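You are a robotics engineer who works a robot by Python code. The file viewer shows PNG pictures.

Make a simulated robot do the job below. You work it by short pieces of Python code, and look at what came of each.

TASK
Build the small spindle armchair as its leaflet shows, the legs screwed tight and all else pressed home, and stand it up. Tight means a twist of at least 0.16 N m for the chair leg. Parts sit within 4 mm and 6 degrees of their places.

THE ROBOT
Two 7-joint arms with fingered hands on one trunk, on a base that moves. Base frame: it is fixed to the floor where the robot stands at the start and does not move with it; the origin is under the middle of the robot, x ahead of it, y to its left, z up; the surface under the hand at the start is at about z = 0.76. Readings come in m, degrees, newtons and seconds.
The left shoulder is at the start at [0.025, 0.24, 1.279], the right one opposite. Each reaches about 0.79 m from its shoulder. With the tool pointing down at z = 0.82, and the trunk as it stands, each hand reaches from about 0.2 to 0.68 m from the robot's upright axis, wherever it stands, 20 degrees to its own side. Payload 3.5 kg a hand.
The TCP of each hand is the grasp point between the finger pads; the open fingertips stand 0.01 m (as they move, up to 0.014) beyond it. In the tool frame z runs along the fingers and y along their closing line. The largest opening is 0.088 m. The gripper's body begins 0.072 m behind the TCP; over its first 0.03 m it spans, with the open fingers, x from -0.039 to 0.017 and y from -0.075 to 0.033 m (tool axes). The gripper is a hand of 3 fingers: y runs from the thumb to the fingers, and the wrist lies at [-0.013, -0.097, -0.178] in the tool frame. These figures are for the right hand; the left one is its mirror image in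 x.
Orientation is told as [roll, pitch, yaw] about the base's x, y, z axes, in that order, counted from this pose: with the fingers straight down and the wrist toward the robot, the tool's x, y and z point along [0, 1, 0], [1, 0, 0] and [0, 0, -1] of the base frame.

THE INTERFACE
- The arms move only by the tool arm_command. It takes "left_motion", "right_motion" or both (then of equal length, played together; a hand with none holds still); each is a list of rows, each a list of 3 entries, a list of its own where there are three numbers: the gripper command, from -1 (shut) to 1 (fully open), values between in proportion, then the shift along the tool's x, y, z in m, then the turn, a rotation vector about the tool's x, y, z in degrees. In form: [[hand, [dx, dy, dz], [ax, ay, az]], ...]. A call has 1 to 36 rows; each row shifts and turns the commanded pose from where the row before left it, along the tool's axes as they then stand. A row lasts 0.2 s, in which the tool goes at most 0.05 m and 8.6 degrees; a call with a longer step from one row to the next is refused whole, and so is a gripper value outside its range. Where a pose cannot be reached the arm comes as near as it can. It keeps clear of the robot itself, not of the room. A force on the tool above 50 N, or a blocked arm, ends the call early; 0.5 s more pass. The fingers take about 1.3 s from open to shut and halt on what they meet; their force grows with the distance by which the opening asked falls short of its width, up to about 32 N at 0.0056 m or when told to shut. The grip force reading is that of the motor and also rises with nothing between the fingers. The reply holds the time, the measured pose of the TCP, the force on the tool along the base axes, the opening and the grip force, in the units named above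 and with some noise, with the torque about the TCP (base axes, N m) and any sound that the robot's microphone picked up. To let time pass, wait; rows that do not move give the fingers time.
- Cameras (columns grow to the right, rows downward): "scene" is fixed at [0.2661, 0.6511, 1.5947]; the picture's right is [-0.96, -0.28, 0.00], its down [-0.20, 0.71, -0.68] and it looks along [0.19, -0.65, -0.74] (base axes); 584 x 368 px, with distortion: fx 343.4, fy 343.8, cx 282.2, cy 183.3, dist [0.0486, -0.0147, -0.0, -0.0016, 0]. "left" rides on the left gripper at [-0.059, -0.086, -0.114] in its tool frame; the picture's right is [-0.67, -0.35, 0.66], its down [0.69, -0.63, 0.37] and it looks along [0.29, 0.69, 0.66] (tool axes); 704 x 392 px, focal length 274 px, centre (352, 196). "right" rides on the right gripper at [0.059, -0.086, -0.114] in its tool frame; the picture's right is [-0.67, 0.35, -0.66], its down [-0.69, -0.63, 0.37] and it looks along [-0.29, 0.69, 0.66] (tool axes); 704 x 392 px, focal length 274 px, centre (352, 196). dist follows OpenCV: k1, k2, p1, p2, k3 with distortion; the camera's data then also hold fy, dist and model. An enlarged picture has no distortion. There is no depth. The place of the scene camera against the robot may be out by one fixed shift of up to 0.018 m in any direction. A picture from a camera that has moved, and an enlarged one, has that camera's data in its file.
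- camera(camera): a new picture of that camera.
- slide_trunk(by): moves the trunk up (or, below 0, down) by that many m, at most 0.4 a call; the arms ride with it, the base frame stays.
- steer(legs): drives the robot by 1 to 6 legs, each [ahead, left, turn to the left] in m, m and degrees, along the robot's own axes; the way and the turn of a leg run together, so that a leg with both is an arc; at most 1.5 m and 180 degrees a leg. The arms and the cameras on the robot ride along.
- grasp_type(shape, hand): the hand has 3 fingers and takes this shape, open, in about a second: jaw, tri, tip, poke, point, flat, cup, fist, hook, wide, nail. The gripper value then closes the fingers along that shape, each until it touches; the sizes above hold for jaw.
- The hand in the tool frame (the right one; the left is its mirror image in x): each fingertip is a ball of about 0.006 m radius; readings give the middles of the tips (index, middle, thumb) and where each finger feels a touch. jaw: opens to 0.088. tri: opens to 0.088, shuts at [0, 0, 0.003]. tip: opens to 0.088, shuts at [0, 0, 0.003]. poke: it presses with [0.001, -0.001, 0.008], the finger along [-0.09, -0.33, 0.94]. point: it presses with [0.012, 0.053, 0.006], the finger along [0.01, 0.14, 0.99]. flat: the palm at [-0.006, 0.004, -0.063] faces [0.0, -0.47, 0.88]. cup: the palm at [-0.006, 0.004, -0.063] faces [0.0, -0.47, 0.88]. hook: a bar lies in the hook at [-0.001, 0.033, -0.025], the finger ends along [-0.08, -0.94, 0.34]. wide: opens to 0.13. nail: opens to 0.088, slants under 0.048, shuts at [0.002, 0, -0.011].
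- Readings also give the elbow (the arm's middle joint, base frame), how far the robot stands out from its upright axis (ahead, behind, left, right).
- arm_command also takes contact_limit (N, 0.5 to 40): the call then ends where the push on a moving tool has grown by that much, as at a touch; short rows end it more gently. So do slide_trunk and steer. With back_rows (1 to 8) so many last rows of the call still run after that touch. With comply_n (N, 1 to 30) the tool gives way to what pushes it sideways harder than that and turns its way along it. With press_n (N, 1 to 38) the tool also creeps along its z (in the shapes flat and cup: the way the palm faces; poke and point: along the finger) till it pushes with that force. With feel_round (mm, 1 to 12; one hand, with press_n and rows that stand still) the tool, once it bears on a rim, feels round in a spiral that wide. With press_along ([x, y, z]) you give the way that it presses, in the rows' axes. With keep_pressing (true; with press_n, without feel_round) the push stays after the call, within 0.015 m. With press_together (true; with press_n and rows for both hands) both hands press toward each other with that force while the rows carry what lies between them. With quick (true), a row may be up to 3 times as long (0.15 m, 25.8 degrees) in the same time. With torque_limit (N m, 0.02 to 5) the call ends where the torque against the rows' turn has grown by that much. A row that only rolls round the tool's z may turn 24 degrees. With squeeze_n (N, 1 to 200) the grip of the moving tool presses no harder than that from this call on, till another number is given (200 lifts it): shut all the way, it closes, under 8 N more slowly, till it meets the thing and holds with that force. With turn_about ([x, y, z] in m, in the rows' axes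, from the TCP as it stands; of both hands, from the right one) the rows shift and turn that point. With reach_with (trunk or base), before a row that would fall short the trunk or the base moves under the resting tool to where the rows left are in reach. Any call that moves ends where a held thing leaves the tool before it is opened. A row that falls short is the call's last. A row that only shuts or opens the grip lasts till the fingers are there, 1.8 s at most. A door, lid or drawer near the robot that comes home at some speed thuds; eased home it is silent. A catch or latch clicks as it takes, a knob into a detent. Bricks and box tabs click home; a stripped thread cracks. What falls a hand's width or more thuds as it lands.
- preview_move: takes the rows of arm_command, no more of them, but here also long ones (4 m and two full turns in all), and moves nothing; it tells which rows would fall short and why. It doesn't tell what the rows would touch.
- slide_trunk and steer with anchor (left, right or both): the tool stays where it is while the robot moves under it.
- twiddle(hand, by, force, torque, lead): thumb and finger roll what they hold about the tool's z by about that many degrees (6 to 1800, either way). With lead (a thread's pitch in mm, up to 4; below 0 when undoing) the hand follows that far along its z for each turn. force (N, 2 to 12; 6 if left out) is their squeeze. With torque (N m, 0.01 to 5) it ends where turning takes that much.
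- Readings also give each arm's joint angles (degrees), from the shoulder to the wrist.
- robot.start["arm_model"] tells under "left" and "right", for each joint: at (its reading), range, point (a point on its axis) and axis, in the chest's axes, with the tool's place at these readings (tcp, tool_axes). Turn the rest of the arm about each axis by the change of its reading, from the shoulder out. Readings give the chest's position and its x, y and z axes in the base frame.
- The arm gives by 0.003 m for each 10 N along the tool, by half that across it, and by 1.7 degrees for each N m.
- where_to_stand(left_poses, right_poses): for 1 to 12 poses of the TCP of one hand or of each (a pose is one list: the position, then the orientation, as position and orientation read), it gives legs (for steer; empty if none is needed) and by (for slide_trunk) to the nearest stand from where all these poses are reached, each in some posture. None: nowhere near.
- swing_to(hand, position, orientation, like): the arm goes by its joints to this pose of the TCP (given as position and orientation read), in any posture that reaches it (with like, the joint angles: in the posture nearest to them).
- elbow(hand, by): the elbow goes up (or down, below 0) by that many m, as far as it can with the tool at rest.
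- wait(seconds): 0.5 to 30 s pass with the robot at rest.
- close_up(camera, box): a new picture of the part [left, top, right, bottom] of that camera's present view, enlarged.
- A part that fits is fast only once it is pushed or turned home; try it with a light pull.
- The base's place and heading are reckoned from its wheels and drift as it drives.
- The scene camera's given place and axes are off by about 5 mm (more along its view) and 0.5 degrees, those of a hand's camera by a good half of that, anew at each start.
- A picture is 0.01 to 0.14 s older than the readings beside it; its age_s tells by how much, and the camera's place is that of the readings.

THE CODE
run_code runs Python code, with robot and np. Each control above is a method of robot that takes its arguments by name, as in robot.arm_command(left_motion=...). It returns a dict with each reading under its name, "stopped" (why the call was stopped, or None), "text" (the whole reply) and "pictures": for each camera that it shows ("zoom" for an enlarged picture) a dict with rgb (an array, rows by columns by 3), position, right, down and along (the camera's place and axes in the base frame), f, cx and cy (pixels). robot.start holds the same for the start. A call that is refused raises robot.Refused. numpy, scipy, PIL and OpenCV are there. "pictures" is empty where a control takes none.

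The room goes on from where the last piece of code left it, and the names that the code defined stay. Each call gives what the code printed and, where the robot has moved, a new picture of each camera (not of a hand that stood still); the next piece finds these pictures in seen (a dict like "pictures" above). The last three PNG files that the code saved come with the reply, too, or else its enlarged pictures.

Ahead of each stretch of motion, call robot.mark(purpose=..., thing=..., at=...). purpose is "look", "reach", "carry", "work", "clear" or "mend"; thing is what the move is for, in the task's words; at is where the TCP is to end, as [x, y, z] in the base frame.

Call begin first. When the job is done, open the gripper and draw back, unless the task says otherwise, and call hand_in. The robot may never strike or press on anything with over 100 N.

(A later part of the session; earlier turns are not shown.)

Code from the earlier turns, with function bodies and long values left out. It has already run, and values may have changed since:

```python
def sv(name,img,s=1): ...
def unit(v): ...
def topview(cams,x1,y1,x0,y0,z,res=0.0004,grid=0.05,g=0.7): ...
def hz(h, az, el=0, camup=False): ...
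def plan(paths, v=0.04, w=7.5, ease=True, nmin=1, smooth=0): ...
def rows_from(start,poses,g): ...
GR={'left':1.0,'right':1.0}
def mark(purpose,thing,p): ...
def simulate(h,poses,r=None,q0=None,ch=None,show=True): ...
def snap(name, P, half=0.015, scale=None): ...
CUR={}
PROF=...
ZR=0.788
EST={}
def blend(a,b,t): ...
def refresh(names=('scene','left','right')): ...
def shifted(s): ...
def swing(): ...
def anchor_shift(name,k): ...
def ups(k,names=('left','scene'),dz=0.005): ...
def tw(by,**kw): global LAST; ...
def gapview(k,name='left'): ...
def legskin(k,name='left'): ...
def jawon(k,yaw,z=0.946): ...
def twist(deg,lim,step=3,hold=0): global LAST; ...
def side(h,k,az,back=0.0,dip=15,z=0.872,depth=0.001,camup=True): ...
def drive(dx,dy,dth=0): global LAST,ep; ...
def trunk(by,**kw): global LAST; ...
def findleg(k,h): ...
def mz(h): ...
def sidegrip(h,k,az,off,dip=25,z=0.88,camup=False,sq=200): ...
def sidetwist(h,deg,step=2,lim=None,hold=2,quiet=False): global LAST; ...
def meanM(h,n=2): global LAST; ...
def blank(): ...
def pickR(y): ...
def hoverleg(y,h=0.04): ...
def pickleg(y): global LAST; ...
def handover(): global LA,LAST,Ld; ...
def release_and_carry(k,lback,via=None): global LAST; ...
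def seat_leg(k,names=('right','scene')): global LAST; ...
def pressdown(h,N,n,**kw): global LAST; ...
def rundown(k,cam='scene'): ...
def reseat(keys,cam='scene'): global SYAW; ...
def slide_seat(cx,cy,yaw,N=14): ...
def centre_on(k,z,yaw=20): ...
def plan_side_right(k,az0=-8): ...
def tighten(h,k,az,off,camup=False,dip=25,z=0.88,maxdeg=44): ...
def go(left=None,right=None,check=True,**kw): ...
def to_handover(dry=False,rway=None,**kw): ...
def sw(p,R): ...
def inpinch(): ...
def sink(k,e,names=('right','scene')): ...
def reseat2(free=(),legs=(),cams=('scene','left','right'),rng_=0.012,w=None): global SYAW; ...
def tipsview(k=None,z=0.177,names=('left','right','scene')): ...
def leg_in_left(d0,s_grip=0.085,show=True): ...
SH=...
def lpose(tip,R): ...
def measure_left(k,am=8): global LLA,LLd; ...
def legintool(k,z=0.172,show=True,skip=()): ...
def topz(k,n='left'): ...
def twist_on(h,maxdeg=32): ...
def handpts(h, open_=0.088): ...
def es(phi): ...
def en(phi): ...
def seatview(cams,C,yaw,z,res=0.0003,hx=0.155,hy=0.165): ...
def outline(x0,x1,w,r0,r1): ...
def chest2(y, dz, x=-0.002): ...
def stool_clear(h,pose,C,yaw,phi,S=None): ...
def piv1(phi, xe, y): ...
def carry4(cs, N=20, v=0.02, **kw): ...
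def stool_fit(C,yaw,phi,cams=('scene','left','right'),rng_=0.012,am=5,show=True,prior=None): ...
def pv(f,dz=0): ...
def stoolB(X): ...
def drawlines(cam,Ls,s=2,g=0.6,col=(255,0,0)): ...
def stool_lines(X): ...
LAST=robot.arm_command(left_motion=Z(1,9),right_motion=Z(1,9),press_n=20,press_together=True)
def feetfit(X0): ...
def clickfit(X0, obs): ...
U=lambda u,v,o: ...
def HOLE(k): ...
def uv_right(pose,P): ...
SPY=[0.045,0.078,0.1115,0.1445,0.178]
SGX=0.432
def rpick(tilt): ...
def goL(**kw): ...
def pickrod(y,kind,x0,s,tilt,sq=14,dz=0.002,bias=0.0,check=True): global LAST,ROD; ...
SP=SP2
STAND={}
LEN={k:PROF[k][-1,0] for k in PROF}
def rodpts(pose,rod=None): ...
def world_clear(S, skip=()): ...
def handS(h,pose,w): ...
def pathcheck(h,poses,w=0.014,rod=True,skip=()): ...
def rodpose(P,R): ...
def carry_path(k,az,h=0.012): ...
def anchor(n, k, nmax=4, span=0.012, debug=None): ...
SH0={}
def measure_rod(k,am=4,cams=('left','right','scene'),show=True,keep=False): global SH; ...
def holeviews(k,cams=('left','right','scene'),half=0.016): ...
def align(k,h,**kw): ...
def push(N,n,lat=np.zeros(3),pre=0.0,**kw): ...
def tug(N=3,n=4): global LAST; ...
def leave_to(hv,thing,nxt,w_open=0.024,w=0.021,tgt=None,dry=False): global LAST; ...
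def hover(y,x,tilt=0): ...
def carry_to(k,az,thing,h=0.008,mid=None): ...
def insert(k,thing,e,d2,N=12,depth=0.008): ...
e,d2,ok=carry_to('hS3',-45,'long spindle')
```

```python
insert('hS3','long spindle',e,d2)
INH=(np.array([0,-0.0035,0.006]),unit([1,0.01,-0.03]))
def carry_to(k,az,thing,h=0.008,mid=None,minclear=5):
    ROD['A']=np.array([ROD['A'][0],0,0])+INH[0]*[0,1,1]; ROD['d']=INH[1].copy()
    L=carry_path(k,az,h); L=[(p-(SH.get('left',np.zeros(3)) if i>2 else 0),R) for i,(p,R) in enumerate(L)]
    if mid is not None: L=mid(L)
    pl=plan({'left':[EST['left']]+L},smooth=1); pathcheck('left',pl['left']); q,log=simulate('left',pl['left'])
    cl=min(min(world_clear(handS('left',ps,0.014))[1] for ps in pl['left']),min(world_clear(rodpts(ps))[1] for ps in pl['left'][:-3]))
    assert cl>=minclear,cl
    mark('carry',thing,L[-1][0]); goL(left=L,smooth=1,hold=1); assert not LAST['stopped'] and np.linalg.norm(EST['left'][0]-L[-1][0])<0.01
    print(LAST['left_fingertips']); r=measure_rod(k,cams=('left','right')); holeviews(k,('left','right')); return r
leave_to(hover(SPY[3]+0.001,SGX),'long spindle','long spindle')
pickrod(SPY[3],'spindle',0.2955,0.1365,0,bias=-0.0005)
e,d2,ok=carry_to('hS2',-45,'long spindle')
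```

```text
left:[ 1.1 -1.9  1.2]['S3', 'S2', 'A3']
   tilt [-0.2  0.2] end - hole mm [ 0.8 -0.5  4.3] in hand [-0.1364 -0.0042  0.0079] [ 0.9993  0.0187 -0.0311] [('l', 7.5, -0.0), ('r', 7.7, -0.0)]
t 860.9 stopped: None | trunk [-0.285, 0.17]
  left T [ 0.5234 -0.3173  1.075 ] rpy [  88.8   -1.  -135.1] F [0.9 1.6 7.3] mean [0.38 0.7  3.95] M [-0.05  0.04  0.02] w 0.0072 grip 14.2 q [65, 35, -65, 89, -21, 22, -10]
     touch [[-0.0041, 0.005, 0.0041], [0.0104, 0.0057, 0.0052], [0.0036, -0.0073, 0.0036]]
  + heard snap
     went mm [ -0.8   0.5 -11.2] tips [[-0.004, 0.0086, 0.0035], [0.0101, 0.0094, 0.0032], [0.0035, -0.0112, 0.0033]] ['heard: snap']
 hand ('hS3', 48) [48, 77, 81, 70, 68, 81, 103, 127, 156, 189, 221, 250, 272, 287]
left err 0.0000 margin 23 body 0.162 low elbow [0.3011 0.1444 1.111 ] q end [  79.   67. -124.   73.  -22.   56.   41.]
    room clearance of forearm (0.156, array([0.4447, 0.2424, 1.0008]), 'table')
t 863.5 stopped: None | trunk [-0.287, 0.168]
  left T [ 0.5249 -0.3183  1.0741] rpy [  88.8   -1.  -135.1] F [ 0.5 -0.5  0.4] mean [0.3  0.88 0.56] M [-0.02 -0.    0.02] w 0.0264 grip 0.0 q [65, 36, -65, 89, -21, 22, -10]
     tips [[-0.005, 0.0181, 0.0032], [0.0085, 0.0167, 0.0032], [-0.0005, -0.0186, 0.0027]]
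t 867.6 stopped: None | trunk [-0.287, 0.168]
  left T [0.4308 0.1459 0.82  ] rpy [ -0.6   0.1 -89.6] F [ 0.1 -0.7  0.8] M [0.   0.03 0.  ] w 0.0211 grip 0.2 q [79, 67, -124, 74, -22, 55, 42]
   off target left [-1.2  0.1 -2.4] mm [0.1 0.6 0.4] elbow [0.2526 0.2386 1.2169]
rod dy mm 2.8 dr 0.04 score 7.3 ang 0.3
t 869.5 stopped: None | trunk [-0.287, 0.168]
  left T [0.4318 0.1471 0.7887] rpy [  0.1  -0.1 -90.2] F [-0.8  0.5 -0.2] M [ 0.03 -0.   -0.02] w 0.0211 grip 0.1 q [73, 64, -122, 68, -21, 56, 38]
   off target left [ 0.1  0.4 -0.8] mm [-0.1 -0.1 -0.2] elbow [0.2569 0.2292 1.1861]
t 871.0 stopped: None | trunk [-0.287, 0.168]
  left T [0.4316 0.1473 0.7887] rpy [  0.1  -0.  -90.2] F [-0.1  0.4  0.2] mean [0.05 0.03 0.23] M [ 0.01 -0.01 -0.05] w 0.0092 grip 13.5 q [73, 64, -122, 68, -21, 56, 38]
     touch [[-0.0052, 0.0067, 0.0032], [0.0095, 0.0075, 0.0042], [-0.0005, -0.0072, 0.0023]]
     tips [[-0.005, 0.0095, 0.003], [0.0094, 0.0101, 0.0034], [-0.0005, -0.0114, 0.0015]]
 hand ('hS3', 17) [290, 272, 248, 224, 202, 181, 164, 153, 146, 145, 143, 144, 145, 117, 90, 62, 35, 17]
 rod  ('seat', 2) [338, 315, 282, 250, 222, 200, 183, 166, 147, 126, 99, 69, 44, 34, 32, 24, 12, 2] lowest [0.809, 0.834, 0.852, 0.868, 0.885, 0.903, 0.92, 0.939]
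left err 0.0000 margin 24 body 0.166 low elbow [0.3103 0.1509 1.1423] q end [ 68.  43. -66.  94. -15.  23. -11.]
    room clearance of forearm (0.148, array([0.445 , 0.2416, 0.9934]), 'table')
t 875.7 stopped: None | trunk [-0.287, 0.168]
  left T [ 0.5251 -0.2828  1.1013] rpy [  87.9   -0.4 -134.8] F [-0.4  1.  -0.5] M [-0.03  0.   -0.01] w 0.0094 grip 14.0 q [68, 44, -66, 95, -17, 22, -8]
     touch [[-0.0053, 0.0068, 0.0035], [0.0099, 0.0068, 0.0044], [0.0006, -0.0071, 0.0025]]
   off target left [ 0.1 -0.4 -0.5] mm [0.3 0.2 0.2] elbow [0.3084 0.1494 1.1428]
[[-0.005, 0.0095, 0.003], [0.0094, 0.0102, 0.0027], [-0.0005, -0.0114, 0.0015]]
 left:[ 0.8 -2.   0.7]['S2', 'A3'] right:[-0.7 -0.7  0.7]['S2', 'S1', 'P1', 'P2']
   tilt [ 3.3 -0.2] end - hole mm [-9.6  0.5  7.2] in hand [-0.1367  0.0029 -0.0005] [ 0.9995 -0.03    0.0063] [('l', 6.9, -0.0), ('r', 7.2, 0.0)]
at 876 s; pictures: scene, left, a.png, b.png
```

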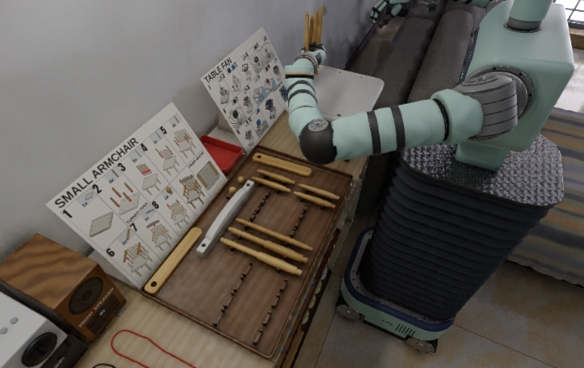

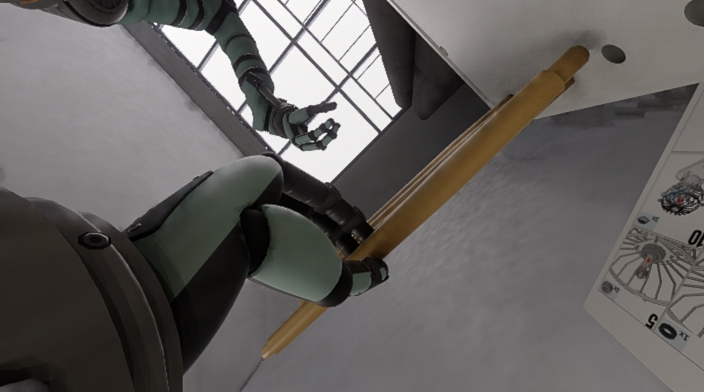

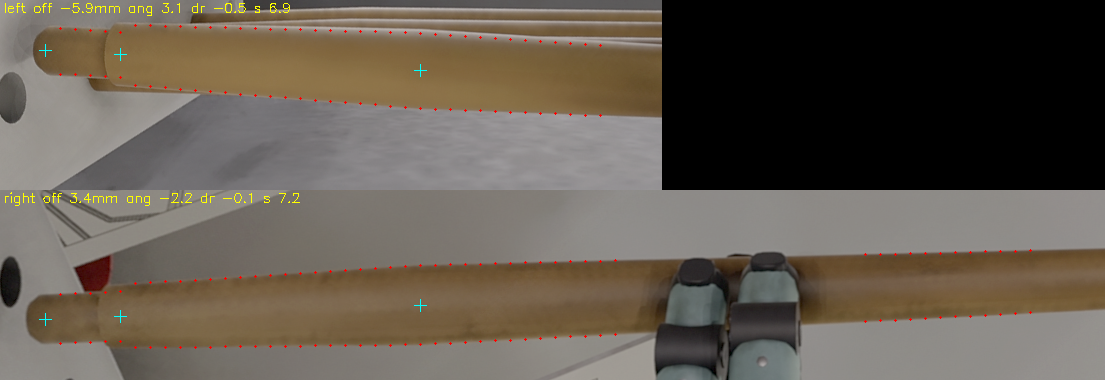

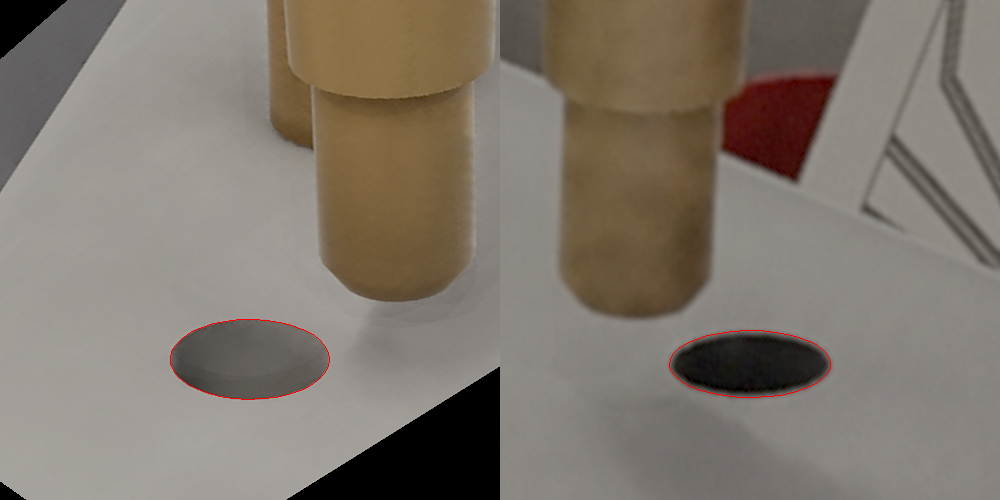

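```python
insert('hS2','long spindle',e,d2)
INH=(np.array([0,-0.0012,0.004]),unit([1,0.0,-0.015]))
leave_to(hover(SPY[4]+0.0015,SGX),'long spindle','long spindle')
pickrod(SPY[4],'spindle',0.2955,0.1365,0,bias=-0.0005)
e,d2,ok=carry_to('hS1',-45,'long spindle',h=0.01)
```

```text
left:[ 0.4 -2.1  1.2]['S2', 'A3']
   tilt [-0.1  0.2] end - hole mm [-0.4 -0.5  4.9] in hand [-0.1367  0.0027 -0.0005] [ 0.9996 -0.0282  0.0055] [('l', 7.3, 0.0), ('r', 7.3, 0.0)]
t 879.5 stopped: None | trunk [-0.287, 0.168]
  left T [ 0.5277 -0.2826  1.074 ] rpy [  91.     1.4 -134.8] F [0.6 0.7 8.1] mean [-0.17  0.24  4.63] M [-0.05 -0.01  0.03] w 0.0092 grip 14.3 q [63, 41, -64, 92, -20, 25, -15]
     touch [[-0.0047, 0.0065, 0.0023], [0.0096, 0.0061, 0.0022], [0.0036, -0.0083, 0.0017]]
  + heard snap
     went mm [  0.   -0.4 -11.1] tips [[-0.005, 0.0095, 0.003], [0.0094, 0.0102, 0.0027], [0.0017, -0.011, 0.0027]] ['heard: snap']
 hand ('hS2', 43) [43, 72, 79, 75, 86, 107, 131, 158, 188, 222, 254, 284, 306, 320]
left err 0.0001 margin 28 body 0.172 low elbow [0.2892 0.1699 1.1106] q end [  75.   69. -119.   68.  -28.   63.   39.]
    room clearance of forearm (0.156, array([0.4447, 0.2764, 1.0008]), 'table')
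t 882.0 stopped: None | trunk [-0.284, 0.171]
  left T [ 0.5283 -0.2833  1.0783] rpy [  90.8    1.4 -134.8] F [-1.3 -0.8  0.8] mean [0.03 0.62 0.13] M [-0.01  0.01  0.01] w 0.0226 grip 0.0 q [64, 41, -64, 92, -20, 25, -14]
     tips [[-0.0048, 0.0172, 0.0028], [0.0087, 0.0181, 0.0029], [0.0003, -0.019, 0.0029]]
t 886.1 stopped: None | trunk [-0.284, 0.171]
  left T [0.4329 0.1809 0.8241] rpy [  0.1   0.5 -90.2] F [ 0.5 -0.3 -0.6] M [-0.01  0.01 -0.04] w 0.0213 grip 0.0 q [74, 70, -117, 68, -31, 63, 40]
   off target left [1.3 1.2 1.7] mm [ 0.5 -0.2 -0.2] elbow [0.2398 0.2518 1.2067]
rod dy mm 0.9 dr -0.01 score 6.9 ang 0.2
t 888.2 stopped: None | trunk [-0.284, 0.171]
  left T [0.4317 0.1795 0.7893] rpy [ -0.3   0.  -89.7] F [-0.1 -0.   0. ] M [ 0.01 -0.01  0.01] w 0.0213 grip 0.1 q [68, 65, -114, 62, -29, 63, 37]
   off target left [-0.7  1.2 -0.4] mm [-0.1  0.3  0.2] elbow [0.2431 0.2413 1.171 ]
t 889.5 stopped: None | trunk [-0.284, 0.171]
  left T [0.4318 0.1799 0.7895] rpy [ -0.2  -0.  -89.7] F [0.6 1.7 0.5] mean [ 0.16  0.44 -0.03] M [0.01 0.   0.01] w 0.009 grip 14.5 q [68, 65, -114, 62, -29, 63, 37]
     touch [[-0.0047, 0.0074, 0.0029], [0.0085, 0.0073, 0.0027], [0.0002, -0.0074, 0.002]]
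     tips [[-0.0047, 0.0096, 0.003], [0.0088, 0.0108, 0.0031], [0.0, -0.0107, 0.0023]]
 hand ('hS2', 18) [321, 304, 281, 257, 235, 214, 197, 184, 176, 170, 163, 158, 144, 116, 90, 63, 36, 18]
 rod  ('seat', 4) [368, 347, 315, 284, 256, 233, 215, 198, 179, 158, 132, 102, 74, 49, 33, 25, 14, 4] lowest [0.813, 0.838, 0.856, 0.872, 0.889, 0.906, 0.924, 0.942]
left err 0.0000 margin 28 body 0.177 low elbow [0.2954 0.1781 1.1468] q end [ 67.  49. -66.  96. -13.  28. -15.]
    room clearance of forearm (0.149, array([0.4449, 0.2743, 0.994 ]), 'table')
t 894.1 stopped: None | trunk [-0.284, 0.171]
  left T [ 0.5237 -0.2448  1.1024] rpy [  89.3    0.1 -135.2] F [ 0.4  0.5 -0.8] M [-0.02  0.01 -0.03] w 0.0099 grip 13.9 q [66, 50, -65, 97, -13, 27, -15]
     touch [[-0.0057, 0.0076, 0.0028], [0.0085, 0.0061, 0.0028], [-0.0003, -0.0074, 0.0023]]
   off target left [-3.1 -1.6 -1.2] mm [-0.  -0.3 -0.2] elbow [0.2953 0.1797 1.1408]
[[-0.0059, 0.01, 0.0027], [0.008, 0.0105, 0.003], [0.0, -0.0107, 0.0023]]
 left:[ 0.5 -2.5  0.8]['S1', 'A3', 'A4'] right:[0.  0.2 0.2]['S1', 'P1', 'A1', 'A2']
   tilt [ 0.7 -0.1] end - hole mm [-5.4 -0.2  8.4] in hand [-0.1365 -0.0004  0.0006] [ 0.9999 -0.0108 -0.0023] [('l', 7.6, -0.0), ('r', 7.6, 0.0)]
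at 894 s; pictures: scene, left, a.png, b.png
```

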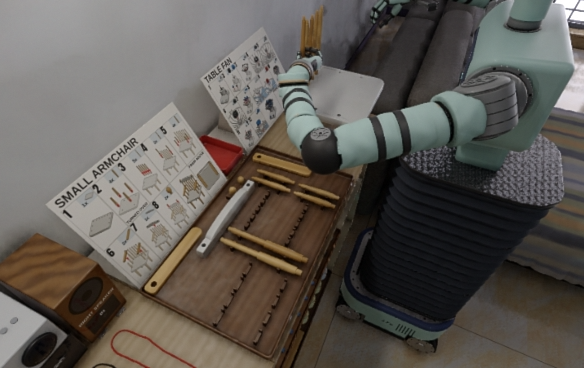

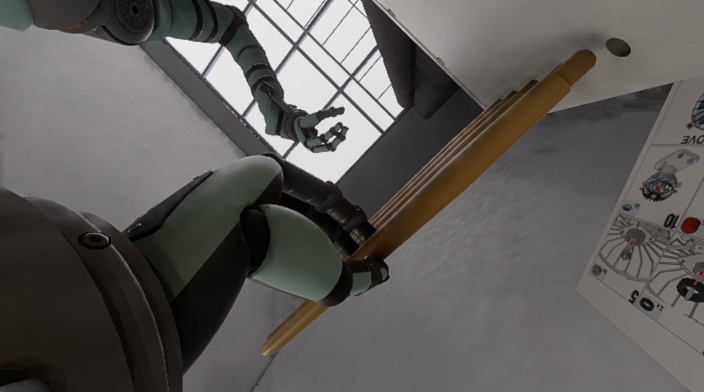

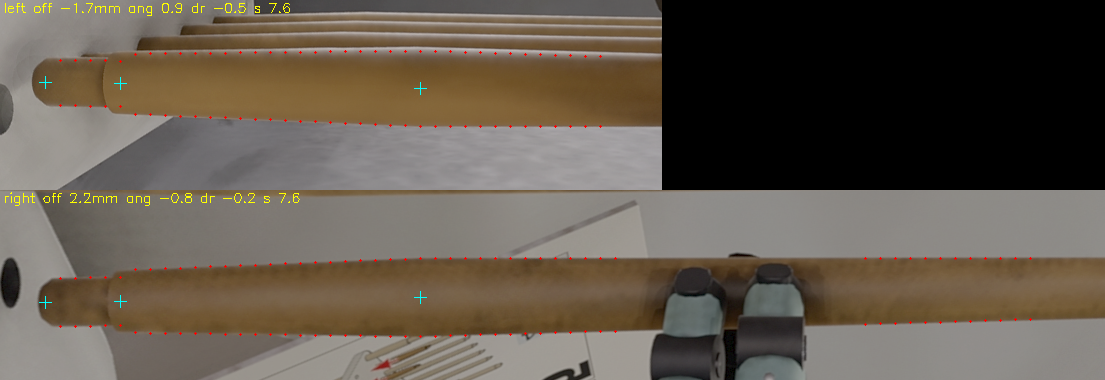

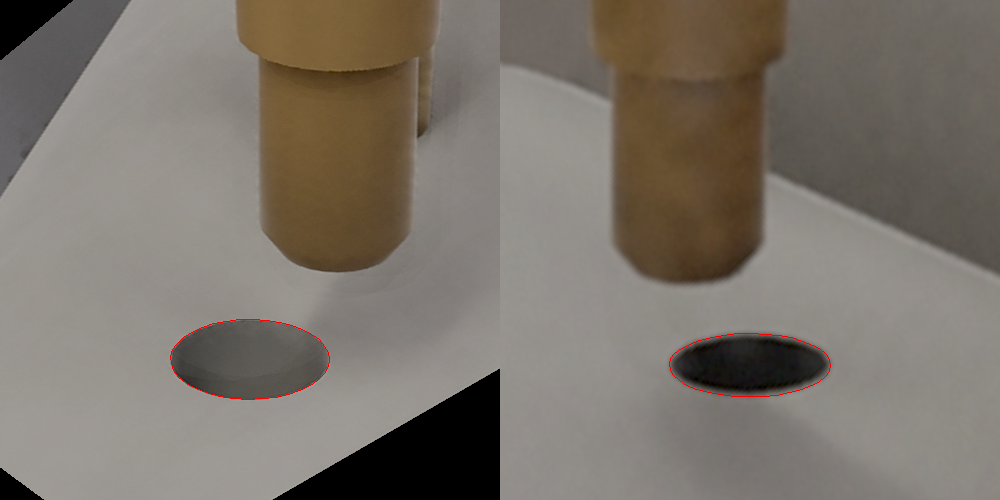

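```python
insert('hS1','long spindle',e,d2)
POY=[0.215,0.2545]; hv=hover(POY[0]+0.001,0.2955+0.143); pl=plan({'left':[EST['left'],blend(EST['left'],hv,0.5),hv]}); qh,_=simulate('left',pl['left'])
ROD0=ROD; ROD=dict(kind='post',A=np.array([-0.143,-0.001,0.003]),d=np.array([1.,0,0]))
for az in (-25,-18,-12,-6):
    t=rodpose(HOLE('hP2')+[0,0,0.008],hz('left',az)); home=(t[0]-[0,0,0.023],t[1]); up=(hv[0]+[0,0,0.02],hv[1]); m=blend(up,t,0.55); m[0][2]=1.08; m[0][0]=0.44; pre=(t[0]-0.06*t[1][:,2]+[0,0,0.02],t[1])
    print(az,'hand closed',world_clear(handS('left',t,0.015)),'open',world_clear(handS('left',home,0.022)),'backing',[world_clear(handS('left',(home[0]-s*t[1][:,2],t[1]),0.022))[1] for s in (0.01,0.02,0.03,0.05)])
    simulate('left',plan({'left':[hv,up,m,pre,t,home]})['left'],q0=qh)
    rows=rows_from(EST['left'],[blend(EST['left'],pre,0.5),pre,t,home],GR['left']); print('   ',robot.preview_move(left_motion=rows)['text'].split('\n')[0])
ROD=ROD0
```

```text
left:[-0.1 -1.1  2.1]['S1']
   tilt [0.1 0.1] end - hole mm [-0.5 -1.1  5.7] in hand [-0.1365  0.0009  0.0025] [ 0.9999 -0.0121 -0.0033] [('l', 7.5, -0.0), ('r', 7.6, -0.0)]
t 898.4 stopped: None | trunk [-0.284, 0.171]
  left T [ 0.5266 -0.2439  1.0735] rpy [  90.     0.5 -135.1] F [0.4 0.2 8.2] mean [0.45 0.07 5.09] M [-0.08  0.04 -0.03] w 0.0099 grip 14.2 q [63, 47, -64, 94, -15, 30, -19]
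     touch [[-0.0057, 0.0065, 0.0027], [0.0094, 0.0067, 0.004], [0.003, -0.0077, 0.0025]]
  + heard snap
     went mm [ -0.5   0.2 -10.5] tips [[-0.0059, 0.01, 0.0027], [0.008, 0.0105, 0.003], [0.0035, -0.0112, 0.0018]] ['heard: snap']
left err 0.0001 margin 29 body 0.181 low elbow [0.2841 0.1902 1.1295] q end [  72.   68. -118.   58.  -29.   72.   32.]
    room clearance of forearm (0.156, array([0.4512, 0.313 , 1.0008]), 'table')
-25 hand closed ('hS5', -4) open ('hS5', -6) backing [2, 10, 13, 26]
left err 0.0001 margin 13 body 0.082 low elbow [0.2401 0.2547 1.2105] q end [ 105.   13. -110.   83.  -29.  -47.   76.]
    room clearance of forearm (0.178, array([0.4502, 0.3104, 1.0226]), 'table')
    every row is in reach
-18 hand closed ('hS5', 1) open ('hS5', -1) backing [7, 13, 17, 28]
left err 0.0001 margin 11 body 0.061 low elbow [0.24   0.2548 1.2107] q end [ 113.    8. -118.   84.  -11.  -58.   80.]
    room clearance of forearm (0.178, array([0.4501, 0.3102, 1.0227]), 'table')
    every row is in reach
-12 hand closed ('hS5', 5) open ('hS5', 4) backing [12, 16, 21, 28]
left err 0.0001 margin 10 body 0.042 low elbow [0.2399 0.2549 1.2109] q end [ 119.    3. -122.   83.    3.  -65.   83.]
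    room clearance of forearm (0.178, array([0.45  , 0.31  , 1.0229]), 'table')
    every row is in reach
-6 hand closed ('hS5', 10) open ('hS5', 8) backing [15, 19, 25, 28]
left err 0.0001 margin 7 body 0.021 low elbow [0.2398 0.255  1.2111] q end [ 124.   -3. -126.   82.   16.  -69.   85.]
    room clearance of forearm (0.178, array([0.4499, 0.3098, 1.023 ]), 'table')
    every row is in reach
at 898 s; pictures: scene, left, a.png, b.png
```

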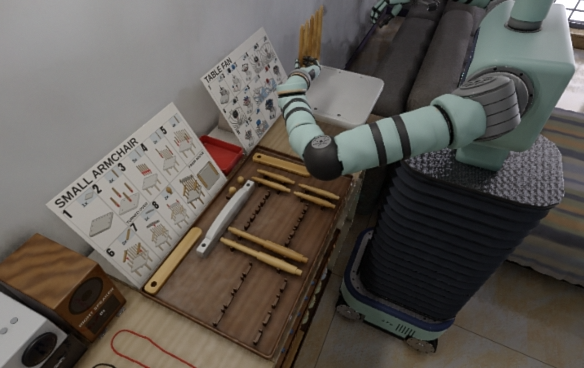

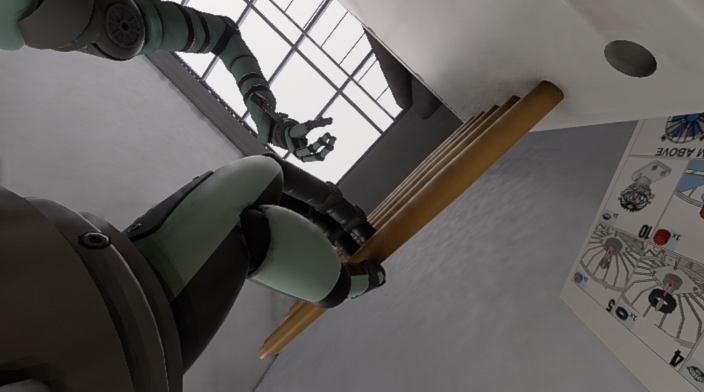

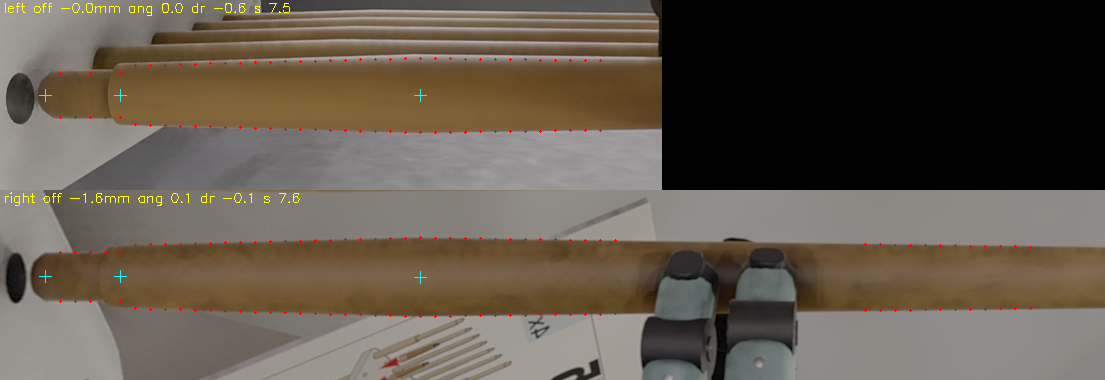

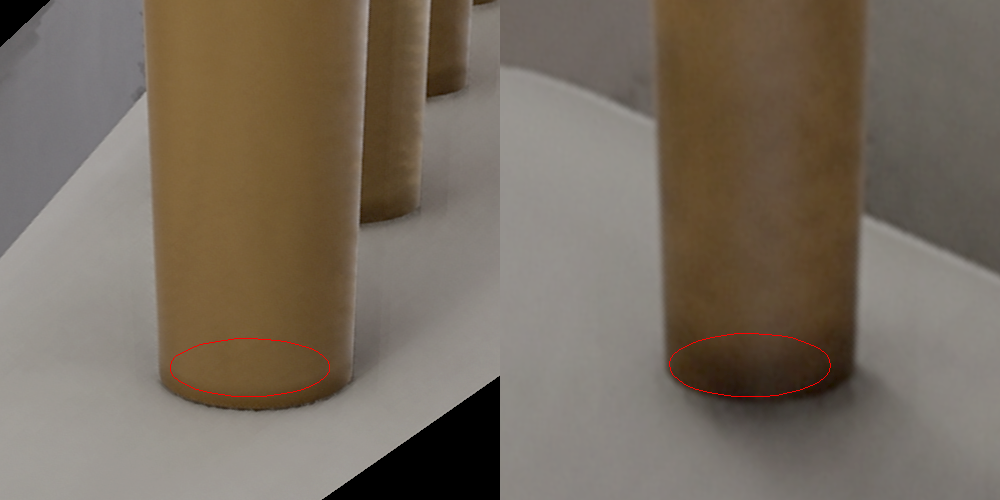

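```python
PGX=0.2955+0.143
leave_to(hover(POY[0]+0.0015,PGX),'long spindle','back post',w=0.023)
pickrod(POY[0],'post',0.2955,0.143,0,sq=17,bias=-0.0005)
ROD['A']=np.array([-0.143,-0.0012,0.004]); ROD['d']=INH[1].copy()
def midP2(L):
    L[1][0][0]=0.44; L[2][0][0]=0.455; return L
L=midP2(carry_path('hP2',-10,0.01)); pl=go(left=L,dry=True,smooth=1,quiet=True); pathcheck('left',pl['left'])
```

```text
hand ('hS1', 44) [44, 72, 88, 98, 117, 142, 168, 195, 226, 260, 292, 321, 342, 356]
left err 0.0001 margin 32 body 0.183 low elbow [0.2763 0.1977 1.1241] q end [  70.   68. -113.   58.  -33.   72.   34.]
    room clearance of forearm (0.156, array([0.4512, 0.3134, 1.0008]), 'table')
t 900.8 stopped: None | trunk [-0.284, 0.171]
  left T [ 0.527  -0.2435  1.0739] rpy [  89.9    0.6 -135.1] F [-1.2 -0.3  0.5] mean [-0.84  0.29  0.75] M [0.03 0.01 0.03] w 0.023 grip 0.2 q [63, 47, -64, 94, -15, 29, -19]
     tips [[-0.0042, 0.0186, 0.0032], [0.0087, 0.0181, 0.0026], [0.001, -0.0191, 0.0028]]
t 904.9 stopped: None | trunk [-0.284, 0.171]
  left T [0.4404 0.2181 0.8226] rpy [  0.1   0.3 -90.3] F [ 0.3  0.5 -0.4] M [ 0.03  0.01 -0.03] w 0.0237 grip 0.1 q [68, 68, -110, 57, -36, 73, 34]
   off target left [ 1.3  1.6 -0.1] mm [ 0.3 -0.1 -0.3] elbow [0.2364 0.2516 1.1846]
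rod dy mm 1.5 dr -0.03 score 5.4 ang -0.5
t 907.4 stopped: None | trunk [-0.284, 0.171]
  left T [0.4388 0.2157 0.7904] rpy [  0.2  -0.1 -89.8] F [-0.6 -0.7 -0.3] M [0.02 0.02 0.02] w 0.0237 grip 0.0 q [63, 64, -109, 50, -34, 74, 32]
   off target left [ 0.3 -0.4  0.3] mm [-0.1 -0.2  0.2] elbow [0.2385 0.2403 1.154 ]
t 908.6 stopped: None | trunk [-0.284, 0.171]
  left T [0.4387 0.2162 0.7906] rpy [  0.2  -0.1 -89.8] F [-0.1  0.5  0.4] mean [0.   0.52 0.44] M [ 0.02  0.03 -0.03] w 0.0099 grip 17.9 q [63, 64, -109, 50, -34, 74, 32]
     touch [[-0.0038, 0.0072, 0.0036], [0.01, 0.0076, 0.0038], [0.0, -0.0083, 0.0024]]
     tips [[-0.0039, 0.0102, 0.0033], [0.0096, 0.0103, 0.0031], [0.0001, -0.0116, 0.0025]]
left err 0.0002 margin 3 body 0.030 low elbow [0.2386 0.2521 1.1792] q end [ 126.    1. -124.   84.    9.  -64.   86.]
    room clearance of forearm (0.149, array([0.4504, 0.3101, 0.994 ]), 'table')
23 rows; ['every row is in reach']
 hand ('hS5', 6) [356, 338, 310, 281, 253, 226, 203, 181, 164, 154, 149, 141, 114, 85, 65, 62, 60, 57, 51, 43, 29, 21, 6]
 rod  ('seat', 3) [399, 379, 349, 316, 286, 256, 228, 199, 172, 145, 117, 86, 51, 24, 24, 27, 31, 34, 34, 31, 24, 13, 3] lowest [0.812, 0.835, 0.851, 0.865, 0.879, 0.894, 0.909, 0.924]
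at 909 s; pictures: scene, left, a.png
```

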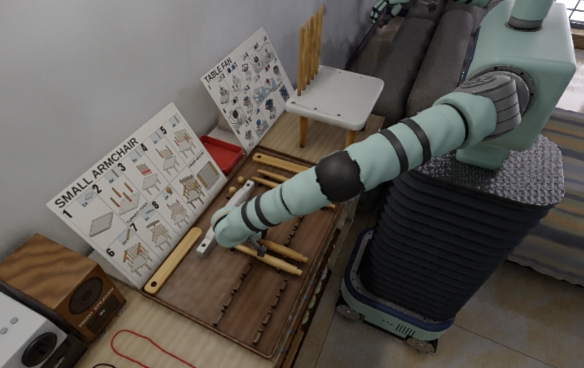

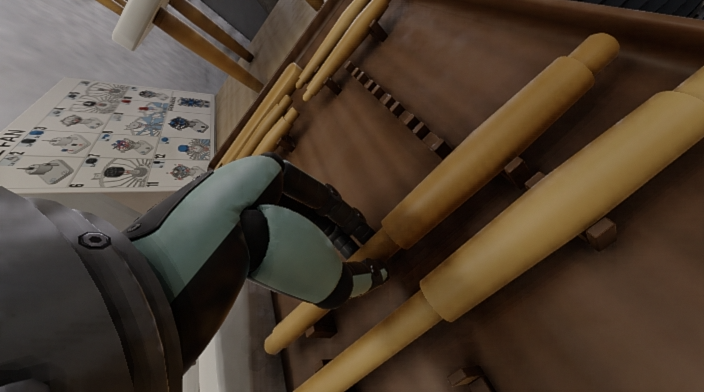

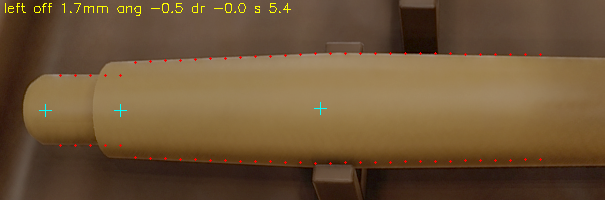

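```python
import inspect
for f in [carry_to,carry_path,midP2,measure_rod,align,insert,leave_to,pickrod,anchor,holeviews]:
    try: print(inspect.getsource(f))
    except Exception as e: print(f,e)
```

```text
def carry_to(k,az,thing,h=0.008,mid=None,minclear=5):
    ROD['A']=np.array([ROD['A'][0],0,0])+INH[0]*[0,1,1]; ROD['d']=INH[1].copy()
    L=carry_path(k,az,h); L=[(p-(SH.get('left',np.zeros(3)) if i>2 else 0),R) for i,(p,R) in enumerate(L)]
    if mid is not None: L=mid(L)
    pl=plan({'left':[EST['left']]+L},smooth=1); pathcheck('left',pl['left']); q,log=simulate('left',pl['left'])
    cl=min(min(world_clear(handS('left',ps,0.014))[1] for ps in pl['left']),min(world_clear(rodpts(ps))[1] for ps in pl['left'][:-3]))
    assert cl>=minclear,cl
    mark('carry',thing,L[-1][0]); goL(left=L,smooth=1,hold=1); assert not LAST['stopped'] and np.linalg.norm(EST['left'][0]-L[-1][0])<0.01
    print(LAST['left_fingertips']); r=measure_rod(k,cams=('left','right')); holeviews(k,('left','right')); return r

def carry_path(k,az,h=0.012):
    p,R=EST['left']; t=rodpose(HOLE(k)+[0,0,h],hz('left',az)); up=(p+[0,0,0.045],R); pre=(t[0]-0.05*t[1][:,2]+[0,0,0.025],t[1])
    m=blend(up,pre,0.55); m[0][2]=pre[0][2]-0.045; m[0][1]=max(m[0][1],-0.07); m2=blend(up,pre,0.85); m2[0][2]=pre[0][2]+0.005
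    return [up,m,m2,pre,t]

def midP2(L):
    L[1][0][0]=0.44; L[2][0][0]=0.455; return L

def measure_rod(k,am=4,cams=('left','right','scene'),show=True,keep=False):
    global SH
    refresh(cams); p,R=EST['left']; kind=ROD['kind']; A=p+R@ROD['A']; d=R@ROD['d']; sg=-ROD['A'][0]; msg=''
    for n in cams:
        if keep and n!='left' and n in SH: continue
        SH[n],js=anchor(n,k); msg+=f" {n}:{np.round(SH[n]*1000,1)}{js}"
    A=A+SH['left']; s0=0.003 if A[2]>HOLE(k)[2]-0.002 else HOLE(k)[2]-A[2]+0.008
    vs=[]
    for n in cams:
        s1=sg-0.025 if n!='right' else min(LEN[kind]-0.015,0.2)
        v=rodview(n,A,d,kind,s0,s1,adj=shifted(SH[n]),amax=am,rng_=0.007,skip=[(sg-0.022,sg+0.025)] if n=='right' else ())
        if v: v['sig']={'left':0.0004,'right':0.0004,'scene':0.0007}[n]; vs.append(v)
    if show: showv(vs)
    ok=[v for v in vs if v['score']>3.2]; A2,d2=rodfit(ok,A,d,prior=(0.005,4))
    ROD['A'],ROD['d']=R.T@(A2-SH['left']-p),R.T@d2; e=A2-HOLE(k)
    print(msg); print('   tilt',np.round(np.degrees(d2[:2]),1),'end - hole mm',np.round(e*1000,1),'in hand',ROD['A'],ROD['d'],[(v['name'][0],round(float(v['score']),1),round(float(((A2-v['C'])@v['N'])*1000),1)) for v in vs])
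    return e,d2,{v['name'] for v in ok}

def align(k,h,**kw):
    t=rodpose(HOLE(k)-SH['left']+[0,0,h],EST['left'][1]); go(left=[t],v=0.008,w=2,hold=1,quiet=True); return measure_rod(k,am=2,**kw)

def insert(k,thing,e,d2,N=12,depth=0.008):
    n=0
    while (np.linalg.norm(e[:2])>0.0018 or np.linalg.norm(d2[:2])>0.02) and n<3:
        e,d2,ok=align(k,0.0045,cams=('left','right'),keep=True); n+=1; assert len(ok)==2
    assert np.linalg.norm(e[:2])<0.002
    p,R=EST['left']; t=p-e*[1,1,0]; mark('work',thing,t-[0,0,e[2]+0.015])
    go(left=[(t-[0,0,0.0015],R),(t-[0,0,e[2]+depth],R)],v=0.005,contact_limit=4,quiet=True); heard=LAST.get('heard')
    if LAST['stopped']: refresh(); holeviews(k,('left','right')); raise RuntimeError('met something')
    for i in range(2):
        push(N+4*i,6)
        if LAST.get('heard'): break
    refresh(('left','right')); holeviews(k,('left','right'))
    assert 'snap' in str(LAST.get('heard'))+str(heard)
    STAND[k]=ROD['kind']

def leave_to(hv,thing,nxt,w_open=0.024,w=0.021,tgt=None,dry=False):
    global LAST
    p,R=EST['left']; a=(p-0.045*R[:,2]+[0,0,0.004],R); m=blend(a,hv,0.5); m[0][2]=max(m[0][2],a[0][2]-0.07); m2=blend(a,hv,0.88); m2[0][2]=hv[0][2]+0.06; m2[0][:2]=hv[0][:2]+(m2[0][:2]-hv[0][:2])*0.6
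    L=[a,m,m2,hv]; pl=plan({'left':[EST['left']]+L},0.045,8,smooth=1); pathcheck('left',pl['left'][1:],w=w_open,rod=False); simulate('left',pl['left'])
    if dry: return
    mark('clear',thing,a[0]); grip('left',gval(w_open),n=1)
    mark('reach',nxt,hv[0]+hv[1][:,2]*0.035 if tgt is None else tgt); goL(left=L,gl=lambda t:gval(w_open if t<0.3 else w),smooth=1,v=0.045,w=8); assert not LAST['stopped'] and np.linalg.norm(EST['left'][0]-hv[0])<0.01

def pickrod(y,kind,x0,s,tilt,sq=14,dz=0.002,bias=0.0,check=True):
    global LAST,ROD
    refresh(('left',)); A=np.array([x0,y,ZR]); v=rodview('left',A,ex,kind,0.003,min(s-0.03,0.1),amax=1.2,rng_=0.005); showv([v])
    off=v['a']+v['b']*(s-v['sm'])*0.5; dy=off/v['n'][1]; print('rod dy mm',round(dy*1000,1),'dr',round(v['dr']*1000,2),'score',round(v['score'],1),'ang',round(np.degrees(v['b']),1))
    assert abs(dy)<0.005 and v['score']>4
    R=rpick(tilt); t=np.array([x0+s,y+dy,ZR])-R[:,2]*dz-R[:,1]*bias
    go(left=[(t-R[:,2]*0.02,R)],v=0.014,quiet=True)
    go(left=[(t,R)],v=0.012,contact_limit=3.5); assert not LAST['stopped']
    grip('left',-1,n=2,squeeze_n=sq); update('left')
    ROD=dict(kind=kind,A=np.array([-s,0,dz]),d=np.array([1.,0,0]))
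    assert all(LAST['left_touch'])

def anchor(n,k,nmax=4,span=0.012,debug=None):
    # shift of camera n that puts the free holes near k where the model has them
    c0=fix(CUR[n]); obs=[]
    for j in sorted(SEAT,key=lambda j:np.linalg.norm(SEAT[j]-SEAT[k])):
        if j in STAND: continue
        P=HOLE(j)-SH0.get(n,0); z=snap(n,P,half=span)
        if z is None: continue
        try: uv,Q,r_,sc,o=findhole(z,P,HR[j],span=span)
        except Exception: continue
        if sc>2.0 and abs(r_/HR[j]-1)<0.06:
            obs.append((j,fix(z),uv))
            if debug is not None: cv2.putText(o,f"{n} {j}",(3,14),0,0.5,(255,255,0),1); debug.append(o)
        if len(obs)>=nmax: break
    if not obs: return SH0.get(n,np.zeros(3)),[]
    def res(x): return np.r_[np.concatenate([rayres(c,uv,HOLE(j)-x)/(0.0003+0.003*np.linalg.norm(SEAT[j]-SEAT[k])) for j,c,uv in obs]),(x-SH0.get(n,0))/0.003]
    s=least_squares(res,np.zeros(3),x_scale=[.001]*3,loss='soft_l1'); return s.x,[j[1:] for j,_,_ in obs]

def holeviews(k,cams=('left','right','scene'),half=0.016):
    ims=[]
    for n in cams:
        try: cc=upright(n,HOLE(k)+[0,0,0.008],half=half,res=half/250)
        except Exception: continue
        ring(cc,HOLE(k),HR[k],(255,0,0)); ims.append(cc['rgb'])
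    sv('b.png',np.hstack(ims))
at 909 s; pictures: none, as the robot has not moved
```

```python
e,d2,ok=carry_to('hP2',-10,'back post',h=0.012,mid=midP2)
print(e,d2,ok)
```

```text
hand ('hS5', 6) [356, 338, 310, 281, 253, 227, 203, 182, 165, 155, 150, 143, 115, 86, 66, 61, 60, 57, 52, 43, 29, 20, 6]
 rod  ('seat', 3) [399, 379, 349, 316, 286, 257, 228, 200, 172, 146, 118, 87, 53, 26, 25, 29, 33, 36, 35, 32, 24, 13, 3] lowest [0.812, 0.836, 0.851, 0.865, 0.88, 0.895, 0.91, 0.925]
left err 0.0002 margin 3 body 0.030 low elbow [0.2385 0.2521 1.1793] q end [ 126.    2. -125.   85.    9.  -64.   86.]
    room clearance of forearm (0.149, array([0.4504, 0.3102, 0.9941]), 'table')
t 913.2 stopped: stopped in row 21 (left hand): the held thing left the tool; the commanded pose is now the measured one | trunk [-0.284, 0.171]
  left T [ 0.4602 -0.359   1.1431] rpy [ 79.1  -0.2 -98.9] F [0.6 0.5 0.8] M [0.   0.   0.02] w 0.0001 grip 10.5 q [131, 23, -116, 116, 18, -68, 79]
  + heard thud, thud, thud
  + stopped in row 21 (left hand) the held thing left the tool; the commanded pose is now the measured one
   off target left [-66.9  83.8  31.7] mm [ 1.4 10.   1.1] elbow [ 0.2971 -0.0437  1.3987]
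Traceback (most recent call last):
  File "code194", line 1, in <module>
    e,d2,ok=carry_to('hP2',-10,'back post',h=0.012,mid=midP2)
            ~~~~~~~~^^^^^^^^^^^^^^^^^^^^^^^^^^^^^^^^^^^^^^^^^
  File "code189", line 10, in carry_to
    mark('carry',thing,L[-1][0]); goL(left=L,smooth=1,hold=1); assert not LAST['stopped'] and np.linalg.norm(EST['left'][0]-L[-1][0])<0.01
                                                                      ^^^^^^^^^^^^^^^^^^^^^^^^^^^^^^^^^^^^^^^^^^^^^^^^^^^^^^^^^^^^^^^^^^^^
AssertionError
at 914 s; pictures: scene, left
```

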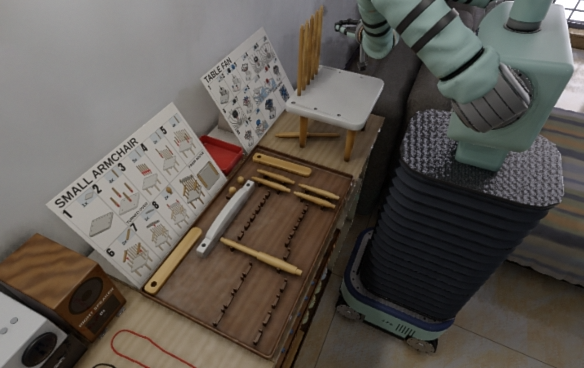

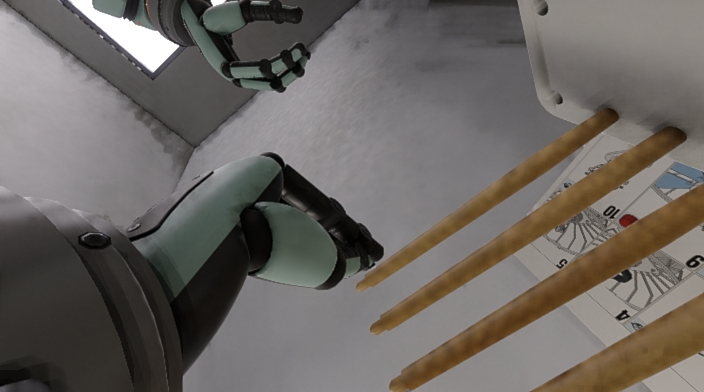

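```python
refresh()
r=robot.close_up(camera='scene',box=[255,75,395,185]); sv('a.png',r['pictures']['zoom']['rgb'])
sv('b.png',CUR['right']['rgb'])
print(LAST['text'])
```

```text
clock: 913.2
left_position: [0.3914, -0.4336, 1.1431]
left_orientation: [79.1, -0.2, -108.6]
left_wrist_force: [0.7, 0.4, 0.8]
left_torque: [0.0, 0.0, 0.02]
left_gripper_width: 0.0001
left_finger_force: 10.5
left_shape: jaw
left_fingertips: [[-0.0049, 0.0037, 0.0037], [0.0082, 0.0034, 0.0038], [0.0009, -0.0052, 0.0028]]
left_joint angles: [131.0, 22.9, -116.1, 116.0, 17.5, -68.0, 79.4]
left_elbow: [0.2853, -0.0936, 1.3987]
right_position: [0.277, -0.6185, 1.0966]
right_orientation: [0.2, -30.0, 28.2]
right_wrist_force: [0.8, 0.3, 0.1]
right_torque: [-0.01, 0.0, -0.04]
right_gripper_width: 0.0183
right_finger_force: 0.1
right_shape: jaw
right_fingertips: [[0.0051, 0.0154, 0.0042], [-0.0077, 0.0146, 0.0026], [-0.0009, -0.0167, 0.003]]
right_joint angles: [-25.3, 74.4, 35.2, 126.8, 121.7, -44.4, -16.1]
right_elbow: [-0.1502, -0.7409, 1.1525]
left joints allow a turn about the tool's z of: [40.0, -140.0]
trunk travel left (down, up): [-0.284, 0.171]
robot x, y, heading: [-0.0377, -0.2173, -9.8]
stands out: [0.476, 0.249, 0.299, 0.599]
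chest position: [-0.0455, -0.2173, 1.2069]
chest axes: [[0.983, -0.1648, -0.0813], [0.1653, 0.9862, 0.0001], [0.0801, -0.0135, 0.9967]]
heard: thud, thud, thud
stops so far: 1
stopped in row 21 (left hand): the held thing left the tool; the commanded pose is now the measured one
at 917 s; pictures: a.png, b.png
```

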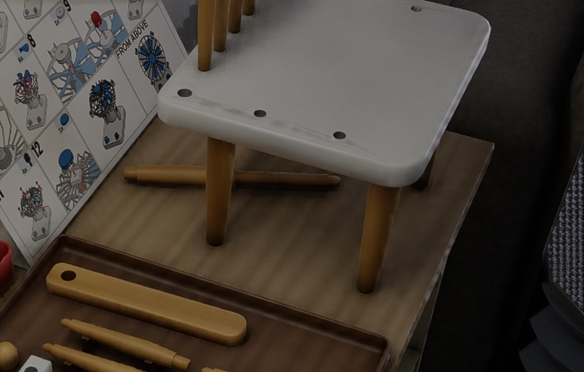

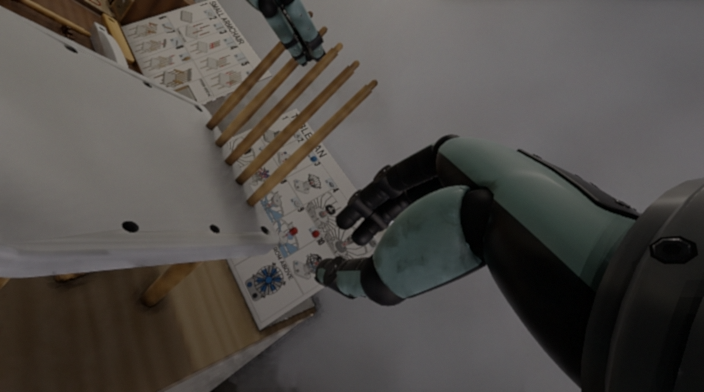

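```python
print(PROF['post'],PROF['spindle'],PROF['short'],LEN)
z=snap('scene',np.array([0.5,-0.3,0.77]),half=0.16)
im=topview([z],0.72,-0.10,0.25,-0.56,0.770,res=0.0005,g=0.55); sv('a.png',im)
z2=snap('scene',np.array([0.45,0.254,0.79]),half=0.10)
im=topview([z2],0.58,0.32,0.27,0.19,ZR,res=0.0003,g=0.55,grid=0.02); sv('b.png',np.rot90(im))
print(SH,SH0,SP)
```

```text
[[0.     0.007 ]
 [0.015  0.007 ]
 [0.0151 0.0095]
 [0.055  0.011 ]
 [0.127  0.0103]
 [0.1271 0.0075]
 [0.232  0.0075]
 [0.2321 0.006 ]
 [0.246  0.006 ]] [[0.     0.005 ]
 [0.015  0.005 ]
 [0.0151 0.0064]
 [0.075  0.008 ]
 [0.231  0.0058]
 [0.2311 0.0045]
 [0.2425 0.0045]] [[0.     0.0058]
 [0.015  0.0058]
 [0.0151 0.0078]
 [0.045  0.0098]
 [0.126  0.0062]
 [0.1261 0.0045]
 [0.137  0.0045]] {'leg': np.float64(0.1855), 'spindle': np.float64(0.2425), 'post': np.float64(0.246), 'short': np.float64(0.137)}
{'left': array([-0.0001, -0.0011,  0.0021]), 'right': array([0.    , 0.0002, 0.0002]), 'scene': array([-0.0002,  0.0001, -0.0002])} {} (array([ 0.5287, -0.3221,  0.9589]), array([[ 1.    , -0.0029, -0.0005],
       [ 0.0029,  1.    , -0.    ],
       [ 0.0005,  0.    ,  1.    ]]))
at 920 s; pictures: a.png, b.png
```

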